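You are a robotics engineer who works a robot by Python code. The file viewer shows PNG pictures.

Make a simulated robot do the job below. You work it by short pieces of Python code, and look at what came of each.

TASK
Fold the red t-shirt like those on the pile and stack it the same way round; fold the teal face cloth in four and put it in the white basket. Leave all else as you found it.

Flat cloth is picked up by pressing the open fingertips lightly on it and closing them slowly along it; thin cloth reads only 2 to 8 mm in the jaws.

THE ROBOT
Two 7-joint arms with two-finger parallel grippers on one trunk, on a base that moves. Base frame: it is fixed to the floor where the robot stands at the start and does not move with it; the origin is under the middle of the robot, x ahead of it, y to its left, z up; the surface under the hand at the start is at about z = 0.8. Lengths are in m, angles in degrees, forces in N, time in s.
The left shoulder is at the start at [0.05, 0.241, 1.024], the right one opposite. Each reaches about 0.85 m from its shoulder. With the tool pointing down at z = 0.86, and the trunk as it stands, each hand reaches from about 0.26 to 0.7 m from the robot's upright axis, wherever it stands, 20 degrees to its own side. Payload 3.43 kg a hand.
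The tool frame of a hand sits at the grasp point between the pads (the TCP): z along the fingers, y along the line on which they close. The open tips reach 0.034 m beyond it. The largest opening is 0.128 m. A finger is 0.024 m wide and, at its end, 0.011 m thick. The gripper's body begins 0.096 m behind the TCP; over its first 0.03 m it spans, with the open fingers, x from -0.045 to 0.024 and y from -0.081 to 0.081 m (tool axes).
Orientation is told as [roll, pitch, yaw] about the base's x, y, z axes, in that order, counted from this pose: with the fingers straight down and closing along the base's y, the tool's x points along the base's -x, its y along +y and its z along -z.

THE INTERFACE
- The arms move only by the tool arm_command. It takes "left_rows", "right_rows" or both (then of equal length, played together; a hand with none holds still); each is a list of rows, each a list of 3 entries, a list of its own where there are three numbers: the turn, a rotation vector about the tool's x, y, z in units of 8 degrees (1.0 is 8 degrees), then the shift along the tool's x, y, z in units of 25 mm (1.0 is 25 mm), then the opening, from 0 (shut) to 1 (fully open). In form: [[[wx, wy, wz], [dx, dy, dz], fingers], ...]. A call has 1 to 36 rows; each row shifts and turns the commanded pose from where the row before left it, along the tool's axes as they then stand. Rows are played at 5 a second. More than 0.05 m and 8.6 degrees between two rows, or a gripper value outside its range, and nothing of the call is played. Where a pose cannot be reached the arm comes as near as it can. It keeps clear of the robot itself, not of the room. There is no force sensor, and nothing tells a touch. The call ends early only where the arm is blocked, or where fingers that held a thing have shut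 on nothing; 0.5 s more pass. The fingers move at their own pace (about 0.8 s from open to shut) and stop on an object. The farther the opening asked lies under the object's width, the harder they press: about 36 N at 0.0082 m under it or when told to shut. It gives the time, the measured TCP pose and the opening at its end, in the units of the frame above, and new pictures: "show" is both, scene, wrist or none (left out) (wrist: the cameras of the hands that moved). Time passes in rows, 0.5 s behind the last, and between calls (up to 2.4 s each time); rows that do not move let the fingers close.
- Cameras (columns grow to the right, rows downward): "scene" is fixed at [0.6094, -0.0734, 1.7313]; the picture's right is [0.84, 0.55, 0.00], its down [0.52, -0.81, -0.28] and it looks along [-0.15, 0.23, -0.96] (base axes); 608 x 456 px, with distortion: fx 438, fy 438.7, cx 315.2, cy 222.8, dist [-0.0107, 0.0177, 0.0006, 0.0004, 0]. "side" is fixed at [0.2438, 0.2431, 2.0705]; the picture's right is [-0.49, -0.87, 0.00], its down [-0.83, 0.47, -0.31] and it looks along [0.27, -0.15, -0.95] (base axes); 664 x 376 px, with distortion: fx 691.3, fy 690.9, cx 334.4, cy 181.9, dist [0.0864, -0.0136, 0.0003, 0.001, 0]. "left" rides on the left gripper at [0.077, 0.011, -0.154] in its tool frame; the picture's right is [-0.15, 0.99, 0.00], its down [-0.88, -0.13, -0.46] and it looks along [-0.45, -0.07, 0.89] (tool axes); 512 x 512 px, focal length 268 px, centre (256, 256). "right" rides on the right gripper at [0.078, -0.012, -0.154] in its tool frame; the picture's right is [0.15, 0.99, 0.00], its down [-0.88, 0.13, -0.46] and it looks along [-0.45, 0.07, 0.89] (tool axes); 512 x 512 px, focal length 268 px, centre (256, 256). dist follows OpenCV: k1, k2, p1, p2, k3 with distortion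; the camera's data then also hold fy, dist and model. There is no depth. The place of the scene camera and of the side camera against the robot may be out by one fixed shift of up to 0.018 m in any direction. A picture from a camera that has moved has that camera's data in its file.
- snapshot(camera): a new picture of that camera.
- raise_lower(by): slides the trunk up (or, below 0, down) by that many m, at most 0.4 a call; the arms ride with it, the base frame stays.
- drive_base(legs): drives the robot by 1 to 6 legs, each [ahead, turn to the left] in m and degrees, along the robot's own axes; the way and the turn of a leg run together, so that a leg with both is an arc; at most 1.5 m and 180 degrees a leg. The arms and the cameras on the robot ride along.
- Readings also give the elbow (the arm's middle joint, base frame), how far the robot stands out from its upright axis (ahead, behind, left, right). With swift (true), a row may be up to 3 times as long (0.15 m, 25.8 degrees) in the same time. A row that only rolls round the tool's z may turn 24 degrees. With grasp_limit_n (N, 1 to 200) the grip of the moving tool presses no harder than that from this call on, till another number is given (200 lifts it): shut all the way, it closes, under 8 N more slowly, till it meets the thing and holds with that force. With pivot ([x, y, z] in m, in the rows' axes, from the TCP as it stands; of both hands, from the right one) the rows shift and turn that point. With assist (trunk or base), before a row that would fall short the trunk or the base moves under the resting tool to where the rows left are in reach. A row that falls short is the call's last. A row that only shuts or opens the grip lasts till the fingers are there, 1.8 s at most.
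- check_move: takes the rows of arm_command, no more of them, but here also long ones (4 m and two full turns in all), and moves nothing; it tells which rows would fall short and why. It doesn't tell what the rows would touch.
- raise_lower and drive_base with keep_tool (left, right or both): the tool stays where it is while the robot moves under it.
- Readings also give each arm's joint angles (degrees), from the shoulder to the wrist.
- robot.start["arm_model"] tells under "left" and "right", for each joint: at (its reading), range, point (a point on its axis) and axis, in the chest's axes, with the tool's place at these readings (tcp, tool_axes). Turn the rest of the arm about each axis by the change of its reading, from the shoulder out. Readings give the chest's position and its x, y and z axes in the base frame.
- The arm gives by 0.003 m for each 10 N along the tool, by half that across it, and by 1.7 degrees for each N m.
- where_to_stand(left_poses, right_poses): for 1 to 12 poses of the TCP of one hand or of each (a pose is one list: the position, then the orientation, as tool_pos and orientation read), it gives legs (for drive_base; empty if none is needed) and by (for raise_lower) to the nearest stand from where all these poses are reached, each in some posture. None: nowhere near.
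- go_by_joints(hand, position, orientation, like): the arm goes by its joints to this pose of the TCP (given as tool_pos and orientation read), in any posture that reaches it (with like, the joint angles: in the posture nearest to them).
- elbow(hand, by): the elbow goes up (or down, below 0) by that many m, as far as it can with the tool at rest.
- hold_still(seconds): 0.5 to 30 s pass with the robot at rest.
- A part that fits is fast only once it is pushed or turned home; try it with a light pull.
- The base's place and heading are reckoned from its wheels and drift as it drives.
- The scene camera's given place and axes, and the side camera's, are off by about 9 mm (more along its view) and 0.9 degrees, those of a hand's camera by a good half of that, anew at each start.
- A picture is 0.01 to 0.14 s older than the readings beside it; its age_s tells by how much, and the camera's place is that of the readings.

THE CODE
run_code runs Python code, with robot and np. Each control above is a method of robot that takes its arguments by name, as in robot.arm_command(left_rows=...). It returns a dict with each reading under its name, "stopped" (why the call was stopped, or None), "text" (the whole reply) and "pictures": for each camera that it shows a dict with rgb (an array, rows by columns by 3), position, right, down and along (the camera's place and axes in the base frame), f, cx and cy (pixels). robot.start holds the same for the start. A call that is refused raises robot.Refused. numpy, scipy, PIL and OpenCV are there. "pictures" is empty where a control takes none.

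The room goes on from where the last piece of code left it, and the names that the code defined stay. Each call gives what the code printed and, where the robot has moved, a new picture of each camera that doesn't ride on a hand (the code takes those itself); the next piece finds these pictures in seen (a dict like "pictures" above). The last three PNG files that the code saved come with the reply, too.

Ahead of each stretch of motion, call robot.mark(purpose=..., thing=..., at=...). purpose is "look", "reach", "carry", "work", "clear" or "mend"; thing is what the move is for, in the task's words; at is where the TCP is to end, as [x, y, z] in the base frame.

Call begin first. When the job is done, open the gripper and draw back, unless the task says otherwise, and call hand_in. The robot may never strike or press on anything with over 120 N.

Request:
begin()

```text
The code runs in /workdir/runs/start0.
time: 0.0
left_tool_pos: [0.3355, 0.1632, 1.0107]
left_orientation: [0.0, 0.1, 0.0]
left_opening: 0.128
left_joint angles: [134.3, 42.7, -97.6, 112.8, -51.2, 98.5, -109.0]
left_elbow: [0.225, 0.437, 1.19]
right_tool_pos: [0.5222, -0.2528, 1.0038]
right_orientation: [0.0, -0.1, 0.0]
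right_opening: 0.128
right_joint angles: [129.0, 33.6, -115.7, 71.3, -59.4, 98.3, -147.3]
right_elbow: [0.264, -0.398, 1.186]
trunk travel left (down, up): [-0.195, 0.206]
robot x, y, heading: [-0.0006, -0.0006, 0.2]
stands out: [0.57, 0.28, 0.5, 0.47]
chest position: [-0.0, -0.0, 1.0238]
chest axes: [[1.0, 0.0, 0.0], [0.0, 1.0, 0.0], [0.0, 0.0, 1.0]]
at 0 s; pictures: scene, side
```

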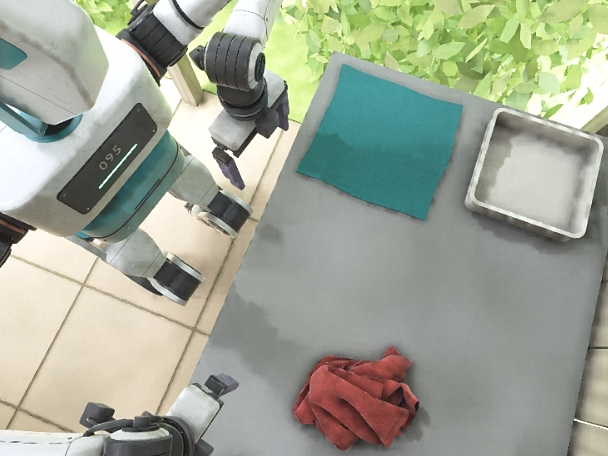

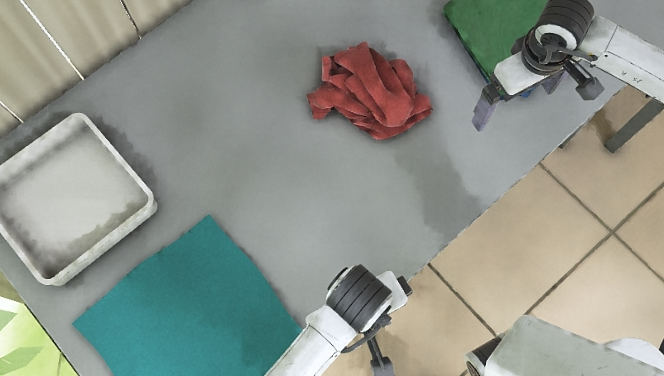

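```python
import numpy as np, cv2
from PIL import Image
print(robot.start.keys())
print(robot.start['text'] if 'text' in robot.start else '')
P={}
for c in ['scene','side','left','right']:
    r=robot.snapshot(camera=c)
    P[c]=r['pictures'][c]
    print(c,{k:v for k,v in P[c].items() if k!='rgb'})
def save(name,img,s=1):
    if s!=1: img=cv2.resize(img,None,fx=s,fy=s,interpolation=cv2.INTER_CUBIC)
    Image.fromarray(img).save(name)
save('a.png',np.hstack([P['left']['rgb'],P['right']['rgb']]),1.5)
save('b.png',P['side']['rgb'],2)
save('c.png',P['scene']['rgb'],2)
print(robot.start['arm_model'])
```

```text
dict_keys(['stopped', 'text', 'time', 'left_tool_pos', 'left_orientation', 'left_opening', 'left_joint angles', 'left_elbow', 'right_tool_pos', 'right_orientation', 'right_opening', 'right_joint angles', 'right_elbow', 'trunk travel left (down, up)', 'robot x, y, heading', 'stands out', 'chest position', 'chest axes', 'pictures', 'arm_model'])
time: 0.0
left_tool_pos: [0.3355, 0.1632, 1.0107]
left_orientation: [0.0, 0.1, 0.0]
left_opening: 0.128
left_joint angles: [134.3, 42.7, -97.6, 112.8, -51.2, 98.5, -109.0]
left_elbow: [0.225, 0.437, 1.19]
right_tool_pos: [0.5222, -0.2528, 1.0038]
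right_orientation: [0.0, -0.1, 0.0]
right_opening: 0.128
right_joint angles: [129.0, 33.6, -115.7, 71.3, -59.4, 98.3, -147.3]
right_elbow: [0.264, -0.398, 1.186]
trunk travel left (down, up): [-0.195, 0.206]
robot x, y, heading: [-0.0006, -0.0006, 0.2]
stands out: [0.57, 0.28, 0.5, 0.47]
chest position: [-0.0, -0.0, 1.0238]
chest axes: [[1.0, 0.0, 0.0], [0.0, 1.0, 0.0], [0.0, 0.0, 1.0]]
scene {'position': array([ 0.6094, -0.0734,  1.7313]), 'right': array([0.8384, 0.5451, 0.    ]), 'down': array([ 0.5238, -0.8055, -0.2771]), 'along': array([-0.1511,  0.2323, -0.9608]), 'f': 438.0, 'cx': 315.2, 'cy': 222.8, 'fy': 438.7, 'dist': array([-0.0107,  0.0177,  0.0006,  0.0004,  0.    ]), 'model': 'radial', 'age_s': 0.097}
side {'position': array([0.2438, 0.2431, 2.0705]), 'right': array([-0.4928, -0.8702,  0.    ]), 'down': array([-0.8273,  0.4685, -0.3101]), 'along': array([ 0.2699, -0.1528, -0.9507]), 'f': 691.3, 'cx': 334.4, 'cy': 181.9, 'fy': 690.9, 'dist': array([ 0.0864, -0.0136,  0.0003,  0.001 ,  0.    ]), 'model': 'radial', 'age_s': 0.063}
left {'position': array([0.2591, 0.1742, 1.1652]), 'right': array([ 1.453e-01,  9.893e-01, -1.000e-04]), 'down': array([ 0.8816, -0.1294,  0.4538]), 'along': array([ 0.449 , -0.066 , -0.8911]), 'f': 267.9, 'cx': 256.0, 'cy': 256.0, 'age_s': 0.033}
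right {'position': array([ 0.4438, -0.264 ,  1.1579]), 'right': array([-1.468e-01,  9.891e-01, -6.000e-04]), 'down': array([0.8795, 0.1308, 0.4575]), 'along': array([ 0.4526,  0.0666, -0.8892]), 'f': 267.9, 'cx': 256.0, 'cy': 256.0, 'age_s': 0.044}
{'left': {'at': [134.29, 42.66, -97.58, 112.82, -51.19, 98.49, -109.05], 'range': [[-66.0, 170.0], [-23.0, 147.0], [-147.0, 147.0], [2.0, 144.0], [-164.0, 164.0], [-115.0, 115.0], [-172.0, 172.0]], 'point': [[0.05, 0.1768, 0.0], [0.05, 0.2412, 0.0], [0.099, 0.3042, 0.0478], [0.2247, 0.4366, 0.1667], [0.2699, 0.3537, 0.1931], [0.336, 0.1631, 0.2229], [0.3359, 0.1631, 0.1679]], 'axis': [[0.0, -1.0, 0.0], [-0.6982, 0.0, 0.7159], [-0.5264, -0.6776, -0.5135], [0.6282, 0.097, -0.772], [-0.3239, 0.9347, -0.1461], [0.945, 0.3272, -0.0018], [0.0022, -0.0008, 1.0]], 'slides': [False, False, False, False, False, False, False], 'tcp': [0.3355, 0.1632, -0.0131], 'tool_axes': [[-1.0, -0.0009, 0.0022], [-0.0009, 1.0, 0.0008], [-0.0022, 0.0008, -1.0]]}, 'right': {'at': [129.0, 33.6, -115.66, 71.31, -59.44, 98.33, -147.35], 'range': [[-66.0, 170.0], [-23.0, 147.0], [-147.0, 147.0], [2.0, 144.0], [-164.0, 164.0], [-115.0, 115.0], [-172.0, 172.0]], 'point': [[0.05, -0.1767, 0.0], [0.05, -0.2411, 0.0], [0.1102, -0.2926, 0.0487], [0.2639, -0.3977, 0.162], [0.3519, -0.3617, 0.1862], [0.5217, -0.2528, 0.216], [0.5218, -0.2528, 0.161]], 'axis': [[0.0, -1.0, 0.0], [0.6293, 0.0, -0.7772], [0.6473, -0.5534, 0.5242], [-0.381, 0.3607, 0.8513], [0.8328, 0.5339, 0.1464], [-0.5396, 0.8419, -0.001], [0.0018, 0.0, -1.0]], 'slides': [False, False, False, False, False, False, False], 'tcp': [0.5222, -0.2528, -0.02], 'tool_axes': [[-1.0, 0.0, -0.0018], [0.0, 1.0, 0.0], [0.0018, 0.0, -1.0]]}}
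at 0 s; pictures: a.png, b.png, c.png
```

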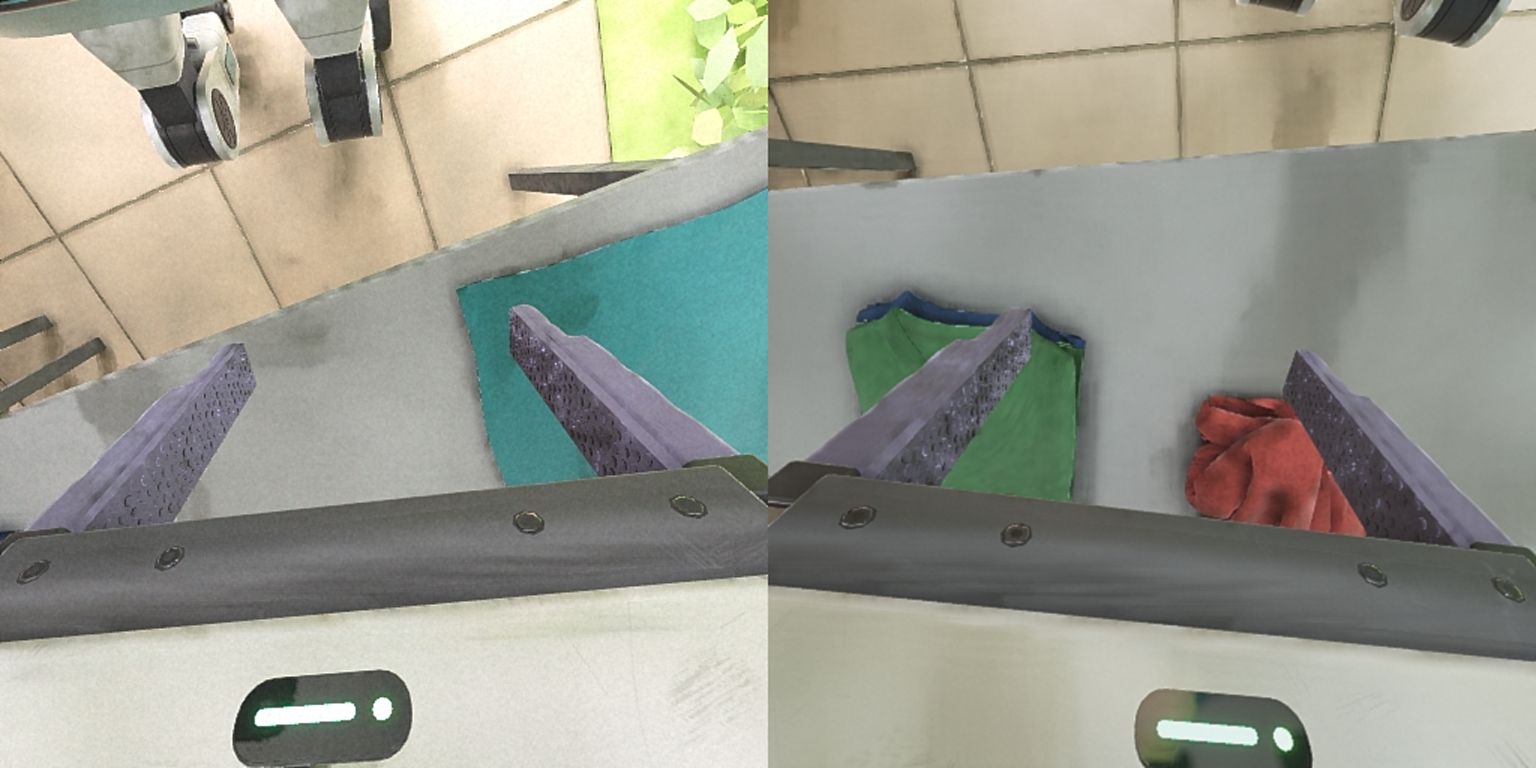

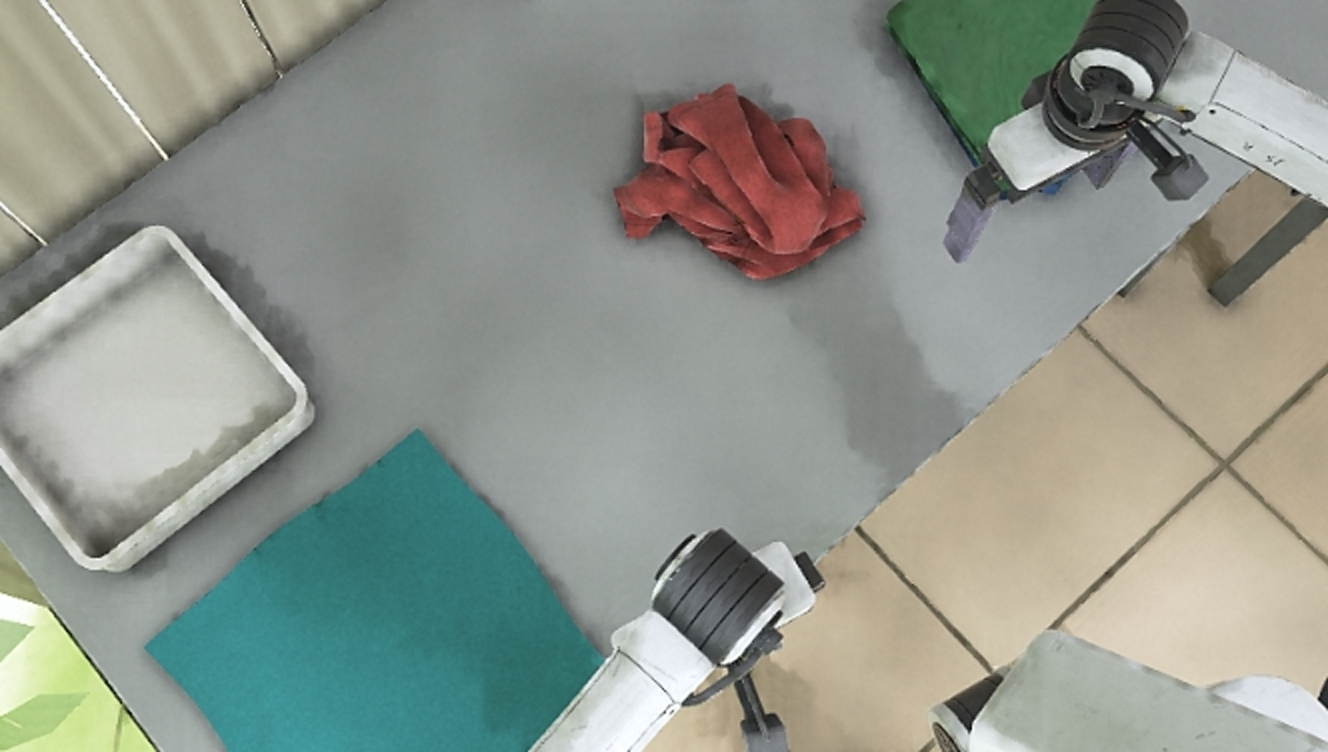

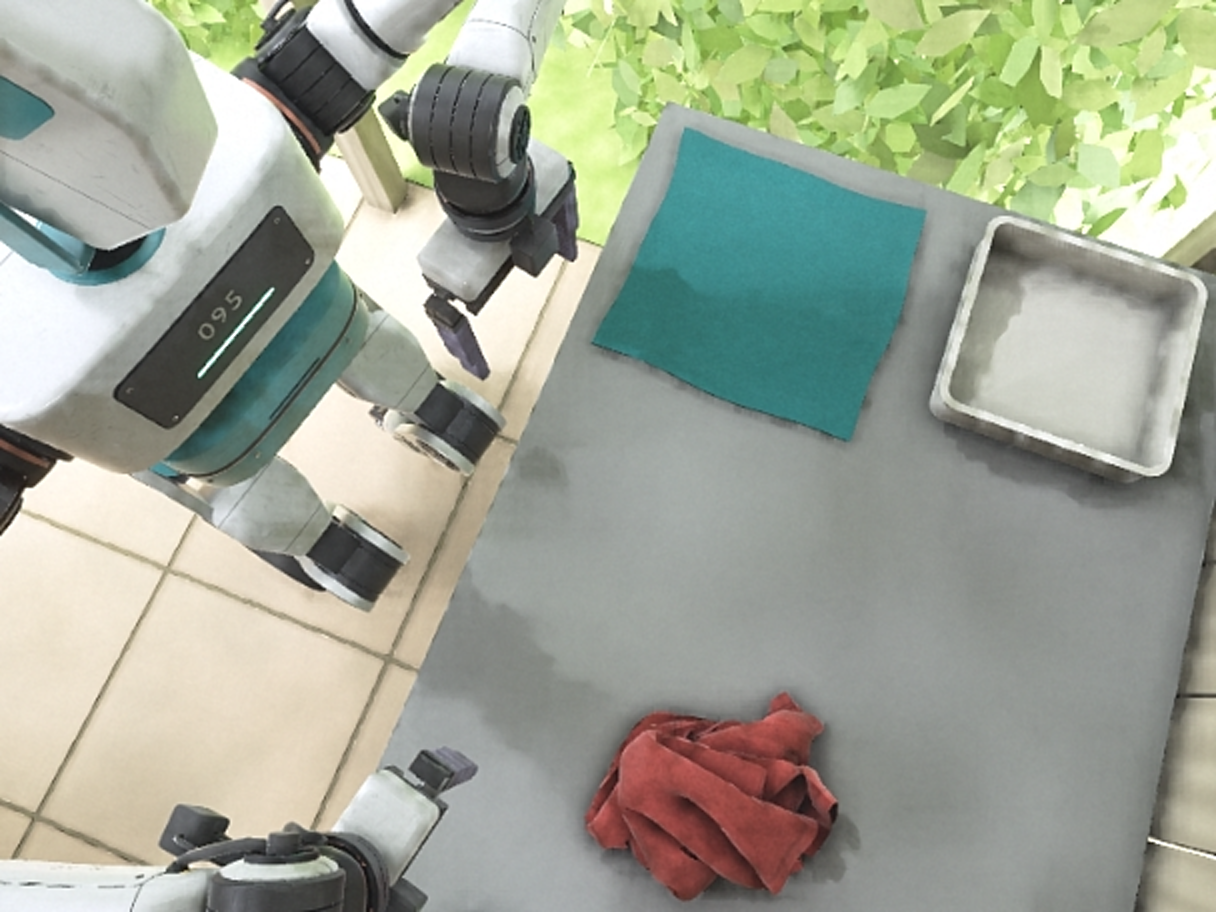

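```python
def camK(c):
    K=np.array([[c['f'],0,c['cx']],[0,c.get('fy',c['f']),c['cy']],[0,0,1.]])
    d=np.array(c.get('dist',np.zeros(5)),float)
    R=np.array([c['right'],c['down'],c['along']],float)
    return K,d,R,np.array(c['position'],float)
def proj(c,X):
    K,d,R,p=camK(c); X=np.asarray(X,float); sh=X.shape[:-1]
    Y=(X.reshape(-1,3)-p)@R.T
    z=Y[:,2]; x=Y[:,0]/z; y=Y[:,1]/z; r2=x*x+y*y
    k=1+d[0]*r2+d[1]*r2**2+d[4]*r2**3
    xd=x*k+2*d[2]*x*y+d[3]*(r2+2*x*x); yd=y*k+d[2]*(r2+2*y*y)+2*d[3]*x*y
    uv=np.stack([K[0,0]*xd+K[0,2],K[1,1]*yd+K[1,2]],1)
    uv[(z<=0.01)|(r2>2.5)]=-1e4
    return uv.reshape(*sh,2)
def ray(c,uv):
    K,d,R,p=camK(c)
    n=cv2.undistortPoints(np.array(uv,float).reshape(-1,1,2),K,d).reshape(-1,2)
    D=np.c_[n,np.ones(len(n))]@R
    return p,D/np.linalg.norm(D,axis=1,keepdims=True)
def back(c,uv,z=0.8):
    p,D=ray(c,uv); t=(z-p[2])/D[:,2]
    return (p+D*t[:,None]).squeeze()
def tri(obs):
    A=np.zeros((3,3));b=np.zeros(3);L=[]
    for c,uv in obs:
        p,D=ray(c,uv);D=D[0];M=np.eye(3)-np.outer(D,D);A+=M;b+=M@p;L.append((M,p))
    X=np.linalg.solve(A,b)
    return X,[float(np.linalg.norm(M@(X-p))) for M,p in L]
def ortho(c,xr=(0.2,1.2),yr=(-0.8,0.7),z=0.8,res=0.00125,grid=0.1):
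    xs=np.arange(xr[1],xr[0],-res); ys=np.arange(yr[1],yr[0],-res)
    X,Y=np.meshgrid(xs,ys,indexing='ij')
    uv=proj(c,np.stack([X,Y,np.full_like(X,z)],-1)).astype(np.float32)
    im=cv2.remap(c['rgb'],uv[...,0],uv[...,1],cv2.INTER_CUBIC)
    if grid:
        ov=im.copy()
        for x in np.arange(np.ceil(xr[0]/grid)*grid,xr[1],grid):
            r=int(round((xr[1]-x)/res)); cv2.line(ov,(0,r),(im.shape[1],r),(255,255,0),1)
        for y in np.arange(np.ceil(yr[0]/grid)*grid,yr[1],grid):
            q=int(round((yr[1]-y)/res)); cv2.line(ov,(q,0),(q,im.shape[0]),(255,255,0),1)
        im=cv2.addWeighted(ov,0.3,im,0.7,0)
        for x in np.arange(np.ceil(xr[0]/grid)*grid,xr[1],grid):
            r=int(round((xr[1]-x)/res)); cv2.putText(im,'%.2f'%x,(2,r-2),0,0.4,(255,255,0),1)
        for y in np.arange(np.ceil(yr[0]/grid)*grid,yr[1],grid):
            q=int(round((yr[1]-y)/res)); cv2.putText(im,'%.2f'%y,(q+2,12),0,0.4,(255,255,0),1)
    return im
save('a.png',ortho(P['scene']));save('b.png',ortho(P['side']));save('c.png',ortho(P['right']))
P0=dict(P)
```

```text
at 0 s; pictures: a.png, b.png, c.png
```

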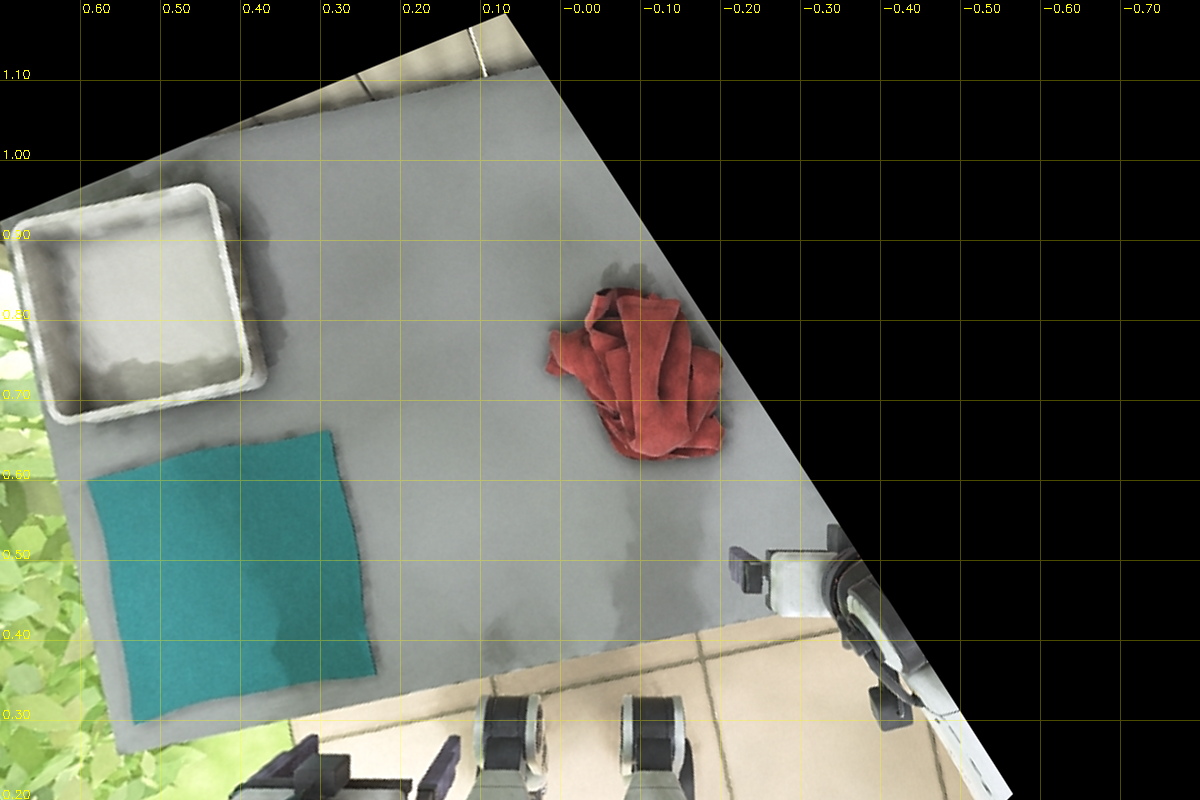

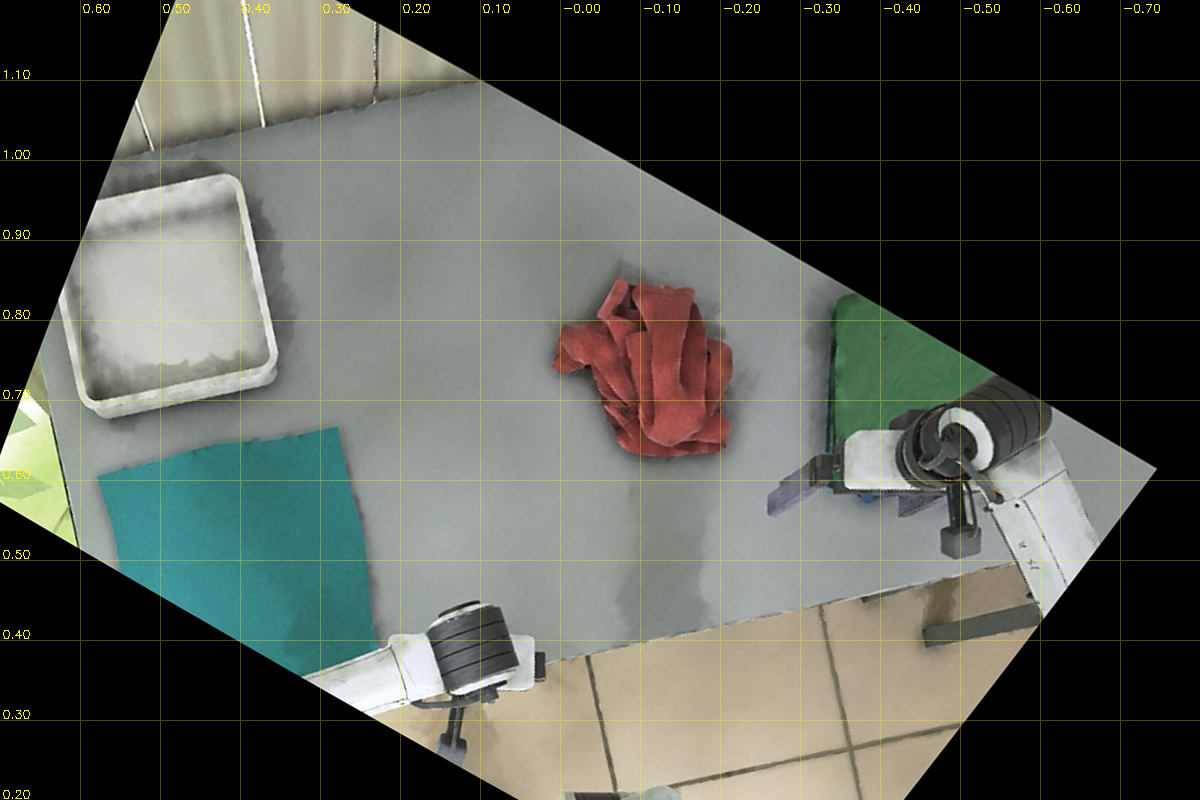

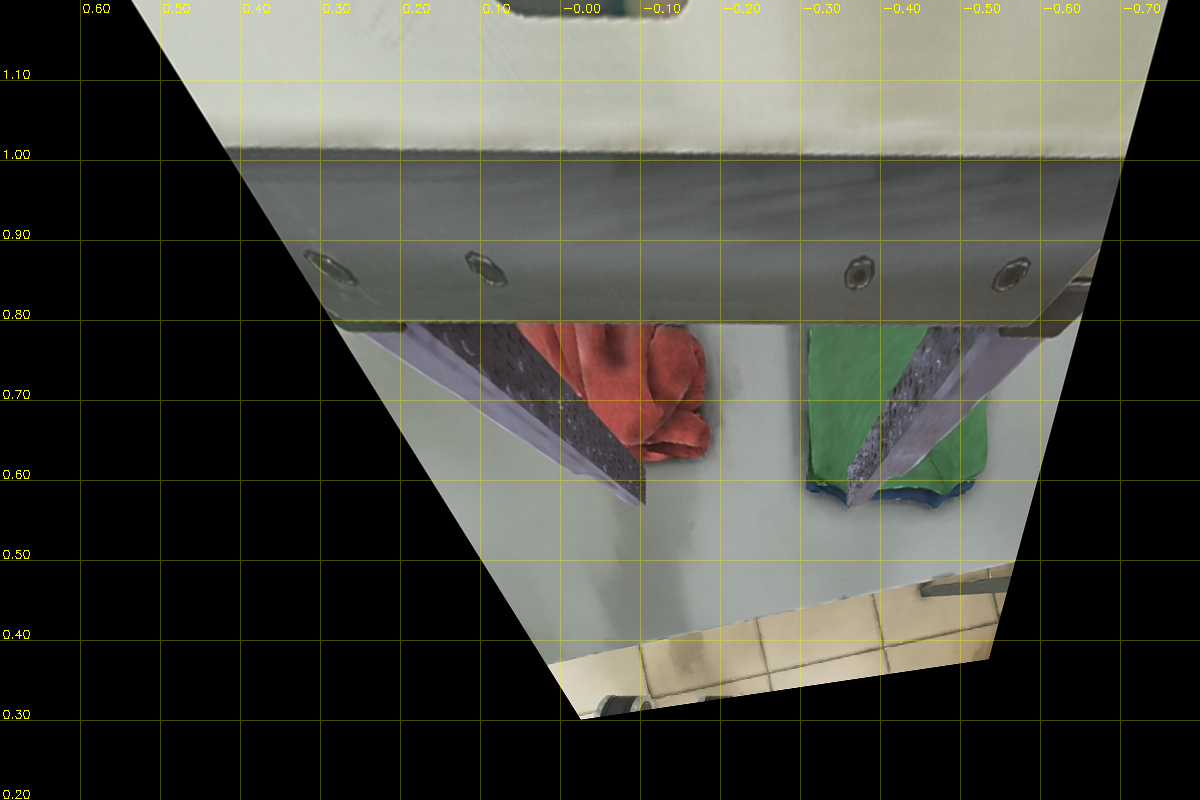

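```python
def crop(c,x0,y0,x1,y1,s,gain=1.0):
    im=c['rgb'][y0:y1,x0:x1].astype(float)*gain
    return cv2.resize(np.clip(im,0,255).astype(np.uint8),None,fx=s,fy=s,interpolation=cv2.INTER_CUBIC)
save('a.png',crop(P['right'],30,170,240,350,5,1.4))
save('b.png',crop(P['side'],290,20,450,160,6,1.3))
save('c.png',crop(P['scene'],280,330,440,456,6,1.3))
```

```text
at 0 s; pictures: a.png, b.png, c.png
```

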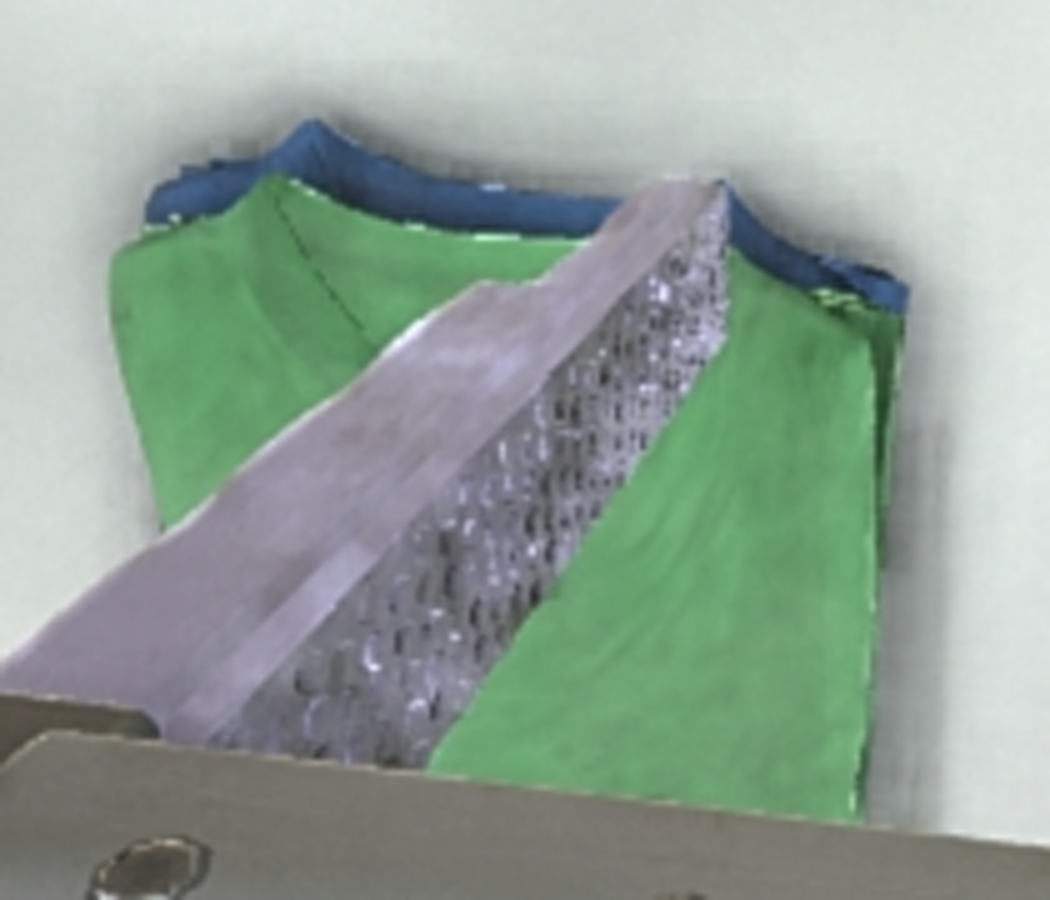

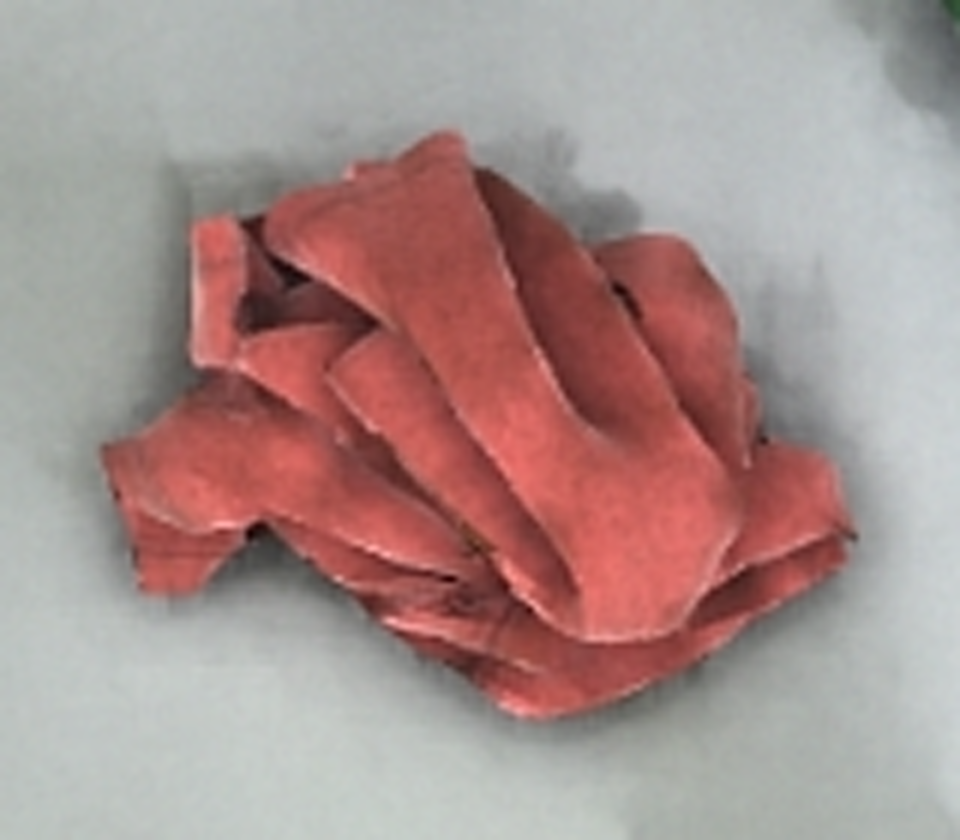

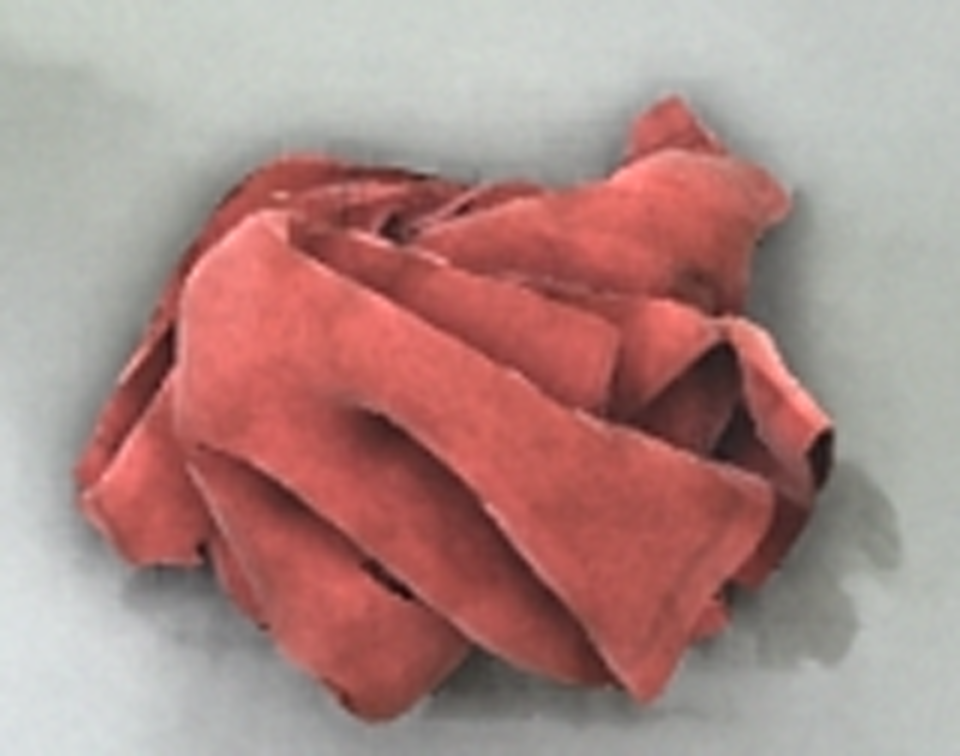

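```python
save('a.png',crop(P['scene'],0,60,300,340,4))
save('b.png',crop(P['left'],0,0,300,150,4))
# teal corners
print(tri([(P['scene'],(297,171.5)),(P['left'],(305,193))]))
print(tri([(P['scene'],(425,220)),(P['side'],(209,214.5))]))
print(tri([(P['scene'],(463,105)),(P['side'],(72.5,324))]))
print('knee/wheel L',tri([(P['scene'],(232,212)),(P['left'],(230,72))]))
print('knee/wheel R',tri([(P['scene'],(182,278)),(P['left'],(125,88))]))
for z in (0.7,0.8,0.9,1.0): print(z,back(P['scene'],[(150,195),(107,168)],z))
```

```text
(array([0.35948863, 0.23048963, 0.79524907]), [0.0025009315656521714, 0.0025009315656521125])
(array([0.66007729, 0.27925265, 0.82254449]), [0.0027729649228762196, 0.0027729649228764065])
(array([0.59845667, 0.57356154, 0.82302857]), [0.0025232396745732866, 0.0025232396745731587])
knee/wheel L (array([0.15410615, 0.13089686, 0.39930557]), [0.004843570861754856, 0.004843570861754867])
knee/wheel R (array([ 0.15242086, -0.12268992,  0.41164637]), [0.0061235800142101, 0.006123580014210065])
0.7 [[ 0.06142733  0.01138948  0.7       ]
 [-0.07680013  0.00849912  0.7       ]]
0.8 [[ 1.14561494e-01  3.16786747e-03  8.00000000e-01]
 [-1.02627391e-02  5.57767774e-04  8.00000000e-01]]
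0.9 [[ 0.16769566 -0.00505374  0.9       ]
 [ 0.05627465 -0.00738358  0.9       ]]
1.0 [[ 0.22082983 -0.01327536  1.        ]
 [ 0.12281205 -0.01532493  1.        ]]
at 0 s; pictures: a.png, b.png
```

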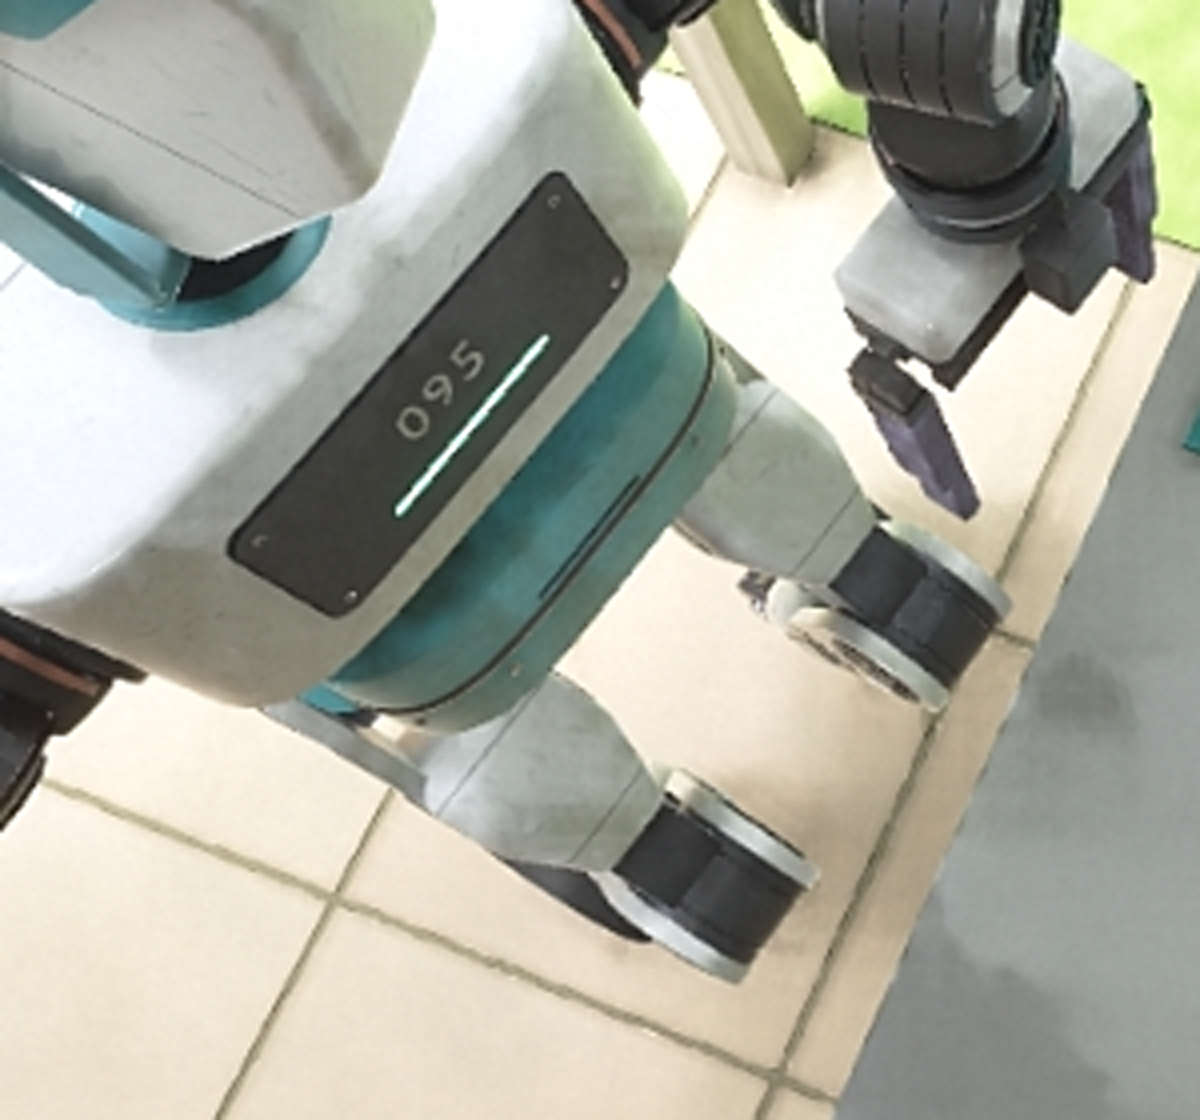

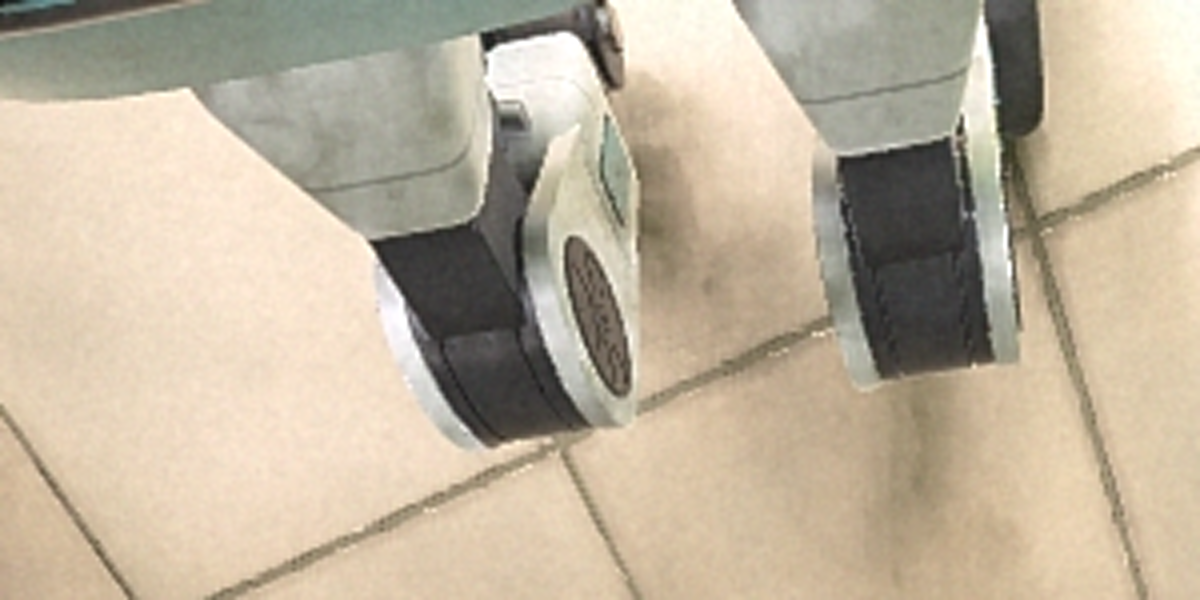

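```python
from scipy.spatial.transform import Rotation as Rot, Slerp
from scipy.optimize import least_squares
from scipy.interpolate import PchipInterpolator
R0=np.diag([-1.,1,-1])
def RPY(r,p,y): return Rot.from_euler('xyz',[r,p,y],degrees=True).as_matrix()@R0
def toRPY(R): return Rot.from_matrix(R@R0.T).as_euler('xyz',degrees=True)
AM=robot.start['arm_model']
def fk(h,q,allp=False):
    m=AM[h];R=np.eye(3);t=np.zeros(3);pts=[]
    for i in range(7):
        a=np.array(m['axis'][i]);a=a/np.linalg.norm(a);p=np.array(m['point'][i])
        pts.append(R@p+t)
        Ri=Rot.from_rotvec(a*np.radians(q[i]-m['at'][i])).as_matrix()
        t=t+R@(p-Ri@p);R=R@Ri
    P_=R@np.array(m['tcp'])+t;RR=R@np.array(m['tool_axes']).T
    return (P_,RR,pts) if allp else (P_,RR)
def ik(h,p,R,q0,stand):
    # stand=(x,y,heading,chest z)
    Rz=Rot.from_euler('z',stand[2],degrees=True).as_matrix()
    pc=Rz.T@(np.array(p)-np.array([stand[0],stand[1],stand[3]]));Rc=Rz.T@R
    rg=np.array(AM[h]['range'])+[2,-2];q0=np.clip(q0,rg[:,0]+.1,rg[:,1]-.1)
    def f(q):
        a,b=fk(h,q);return np.r_[(a-pc)*1000,Rot.from_matrix(b@Rc.T).as_rotvec()*200,(q-q0)*0.01]
    s=least_squares(f,q0,bounds=(rg[:,0],rg[:,1]),max_nfev=60)
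    return s.x,np.linalg.norm(s.fun[:3]),np.degrees(np.linalg.norm(s.fun[3:6])/200)
S={'last':robot.start}
CMD={}
def upd(r,sync=()):
    S['last']=r
    for h in sync:
        CMD[h]=[np.array(r[h+'_tool_pos'],float),RPY(*r[h+'_orientation']),CMD[h][2] if h in CMD else 1.0]
upd(robot.start,('left','right'))
def stat(r=None):
    r=r or S['last']
    print('t',r['time'],'stopped',r['stopped'],'base',r['robot x, y, heading'],'chest',r['chest position'])
    for h in ('left','right'):
        print(' ',h,np.round(r[h+'_tool_pos'],4),np.round(r[h+'_orientation'],1),'open',r[h+'_opening'],'cmd',np.round(CMD[h][0],4),'q',r[h+'_joint angles'])
def stand():
    r=S['last'];b=r['robot x, y, heading'];return (b[0],b[1],b[2],r['chest position'][2])
def mkrows(start,poses):
    p,R=start[0].copy(),start[1].copy();rows=[]
    for (p2,R2,g) in poses:
        d=R.T@(p2-p)/0.025;w=np.degrees(Rot.from_matrix(R.T@R2).as_rotvec())/8
        rows.append([[float(x) for x in w],[float(x) for x in d],float(np.clip(g,0,1))]);p,R=p2,R2
    return rows
def curve(start,wps):
    # wps: list of (pos,R or None,g or None); returns function of s in [0,n]
    ps=[start[0]];Rs=[start[1]];gs=[start[2]]
    for w in wps:
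        w=list(w)+[None]*(3-len(w))
        ps.append(ps[-1] if w[0] is None else np.array(w[0],float));Rs.append(Rs[-1] if w[1] is None else w[1]);gs.append(gs[-1] if w[2] is None else w[2])
    return np.array(ps),Rs,np.array(gs,float)
def plan(L=None,R=None,v=0.22,w=40,smooth=True,ease=True,start=None,n=None):
    start=start or CMD
    C={h:curve(start[h],x) for h,x in (('left',L),('right',R)) if x}
    m=len(next(iter(C.values()))[0]);dt=np.zeros(m-1)
    vv=np.broadcast_to(v,(m-1,))
    for ps,Rs,gs in C.values():
        assert len(ps)==m
        for i in range(m-1):
            dt[i]=max(dt[i],np.linalg.norm(ps[i+1]-ps[i])/vv[i],np.degrees(Rot.from_matrix(Rs[i].T@Rs[i+1]).magnitude())/w,0.05)
    T=np.r_[0,np.cumsum(dt)]
    N=n or max(1,int(np.ceil(T[-1]/0.2))+(1 if ease else 0))
    lim=(0.049,8.5) if np.max(v)<=0.25 else (0.147,25)
    while True:
        if ease and N>2:
            wt=np.ones(N);wt[0]=wt[-1]=0.5
        else: wt=np.ones(N)
        ts=np.minimum(np.cumsum(wt)/wt.sum()*T[-1],T[-1]);out={};ok=True
        for h,(ps,Rs,gs) in C.items():
            pp=PchipInterpolator(T,ps)(ts) if smooth and m>2 else np.stack([np.interp(ts,T,ps[:,k]) for k in range(3)],1)
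            RR=Slerp(T,Rot.from_matrix(np.array(Rs)))(ts).as_matrix();gg=np.interp(ts,T,gs)
            out[h]=list(zip(pp,RR,gg))
            for row in mkrows(start[h],out[h]):
                if np.linalg.norm(row[1])*0.025>lim[0] or np.linalg.norm(row[0])*8>lim[1]: ok=False
        if ok: return out
        N+=1
def chk(pl,start=None):
    n=len(next(iter(pl.values())))
    k=max(1,int(np.ceil(n/36)))
    kw={h+'_rows':mkrows(CMD[h],p[::-1][::k][::-1]) for h,p in pl.items()}
    r=robot.check_move(**kw);t=r['text']
    return '\n'.join(l for l in t.split('\n') if not l.startswith(('left_','right_','time','trunk travel','robot x','stands out','chest')))
def play(pl,**kw):
    n=len(next(iter(pl.values())))
    for i in range(0,n,36):
        a={h+'_rows':mkrows(CMD[h],p[i:i+36]) for h,p in pl.items()}
        r=robot.arm_command(**a,**kw)
        for h,p in pl.items():
            e=p[min(i+36,n)-1];CMD[h]=[e[0].copy(),e[1].copy(),float(e[2])]
        upd(r)
        bad=[h for h in pl if np.linalg.norm(np.array(r[h+'_tool_pos'])-CMD[h][0])>0.012]
        if r['stopped'] or bad:
            print('!!',r['text']);upd(r,list(pl));raise RuntimeError('stopped')
    return r
def go(L=None,R=None,v=0.22,w=40,smooth=True,ease=True,n=None,**kw):
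    if np.max(v)>0.25: kw['swift']=True
    return play(plan(L,R,v,w,smooth,ease,n=n),**kw)
HIST=[]
def snap(*cs):
    for c in cs:
        P[c]=robot.snapshot(camera=c)['pictures'][c]
        HIST.append((c,P[c],S['last']))
for c in P0: HIST.append((c,P0[c],robot.start))
TH=np.radians(12.1)
U=np.array([np.cos(TH),np.sin(TH),0]);V=np.array([-np.sin(TH),np.cos(TH),0])
def uv(u,v,z): return U*u+V*v+np.array([0,0,z])
def touv(p): return np.array([np.dot(p,U),np.dot(p,V),p[2]])
print(fk('left',AM['left']['at']))
print(chk(plan(R=[((0.81,-0.11,0.87),RPY(0,-20,0))])))
for nm,pt in dict(e1=back(P['scene'],(250,240)),e2=back(P['scene'],(195,375)),e3=back(P['scene'],(332,52)),b1=back(P['scene'],(570,450)),b2=back(P['scene'],(606,255))).items(): print(nm,touv(pt))
```

```text
(array([ 0.3355,  0.1632, -0.0131]), array([[-1.0e+00, -9.0e-04, -2.2e-03],
       [-9.0e-04,  1.0e+00,  8.0e-04],
       [ 2.2e-03,  8.0e-04, -1.0e+00]]))
right hand would fall short: row 6, 7, 8, 9 (row 6: joint 4, 7 at its end (1 is at the shoulder); short by 0.034 m and 2.0 degrees; no clear posture reaches the last pose from here; it does with the base 0.2 m ahead and 0.0 to the left; with assist the robot looks for a place from which the rows are in reach)
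e1 [ 0.36512749 -0.03616003  0.8       ]
e2 [ 0.37206052 -0.33254101  0.8       ]
e3 [0.36516762 0.48043609 0.8       ]
b1 [ 1.10429073 -0.19749211  0.8       ]
b2 [1.09918068 0.20906488 0.8       ]
at 0 s; pictures: scene, side
```

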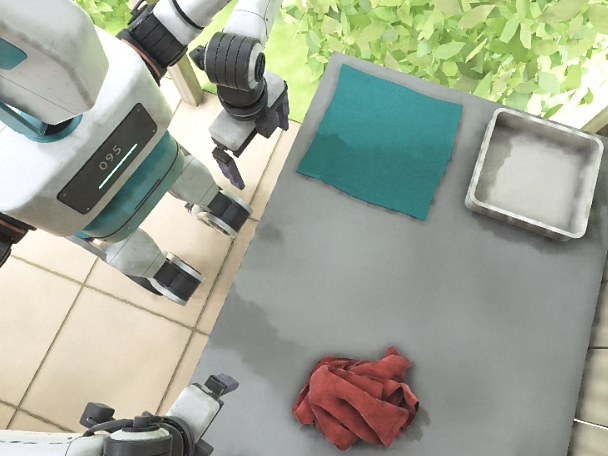

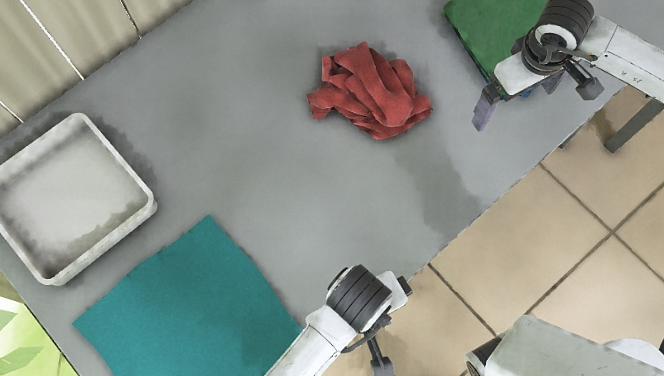

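```python
def drive(legs,**kw):
    r=robot.drive_base(legs=legs,**kw);upd(r,('left','right'));stat(r);return r
robot.mark(purpose='reach',thing='red t-shirt',at=[0.80,-0.11,0.87])
r=drive([[0.05,-22],[0.143,0]])
snap('left','right','scene','side')
save('a.png',P['right']['rgb'],2);save('b.png',P['left']['rgb'],2)
```

```text
t 2.3 stopped None base [0.1843, -0.061, -21.2] chest [0.1845, -0.0628, 1.0238]
  left [ 0.5564 -0.033   1.0099] [  0.    0.4 -21.3] open 0.128 cmd [ 0.5564 -0.033   1.0099] q [134.2, 42.6, -97.5, 112.7, -51.1, 98.6, -109.1]
  right [ 0.5789 -0.4884  1.0023] [  0.    0.2 -21.4] open 0.128 cmd [ 0.5789 -0.4884  1.0023] q [128.9, 33.5, -115.6, 71.1, -59.4, 98.4, -147.4]
at 2 s; pictures: scene, side, a.png, b.png
```

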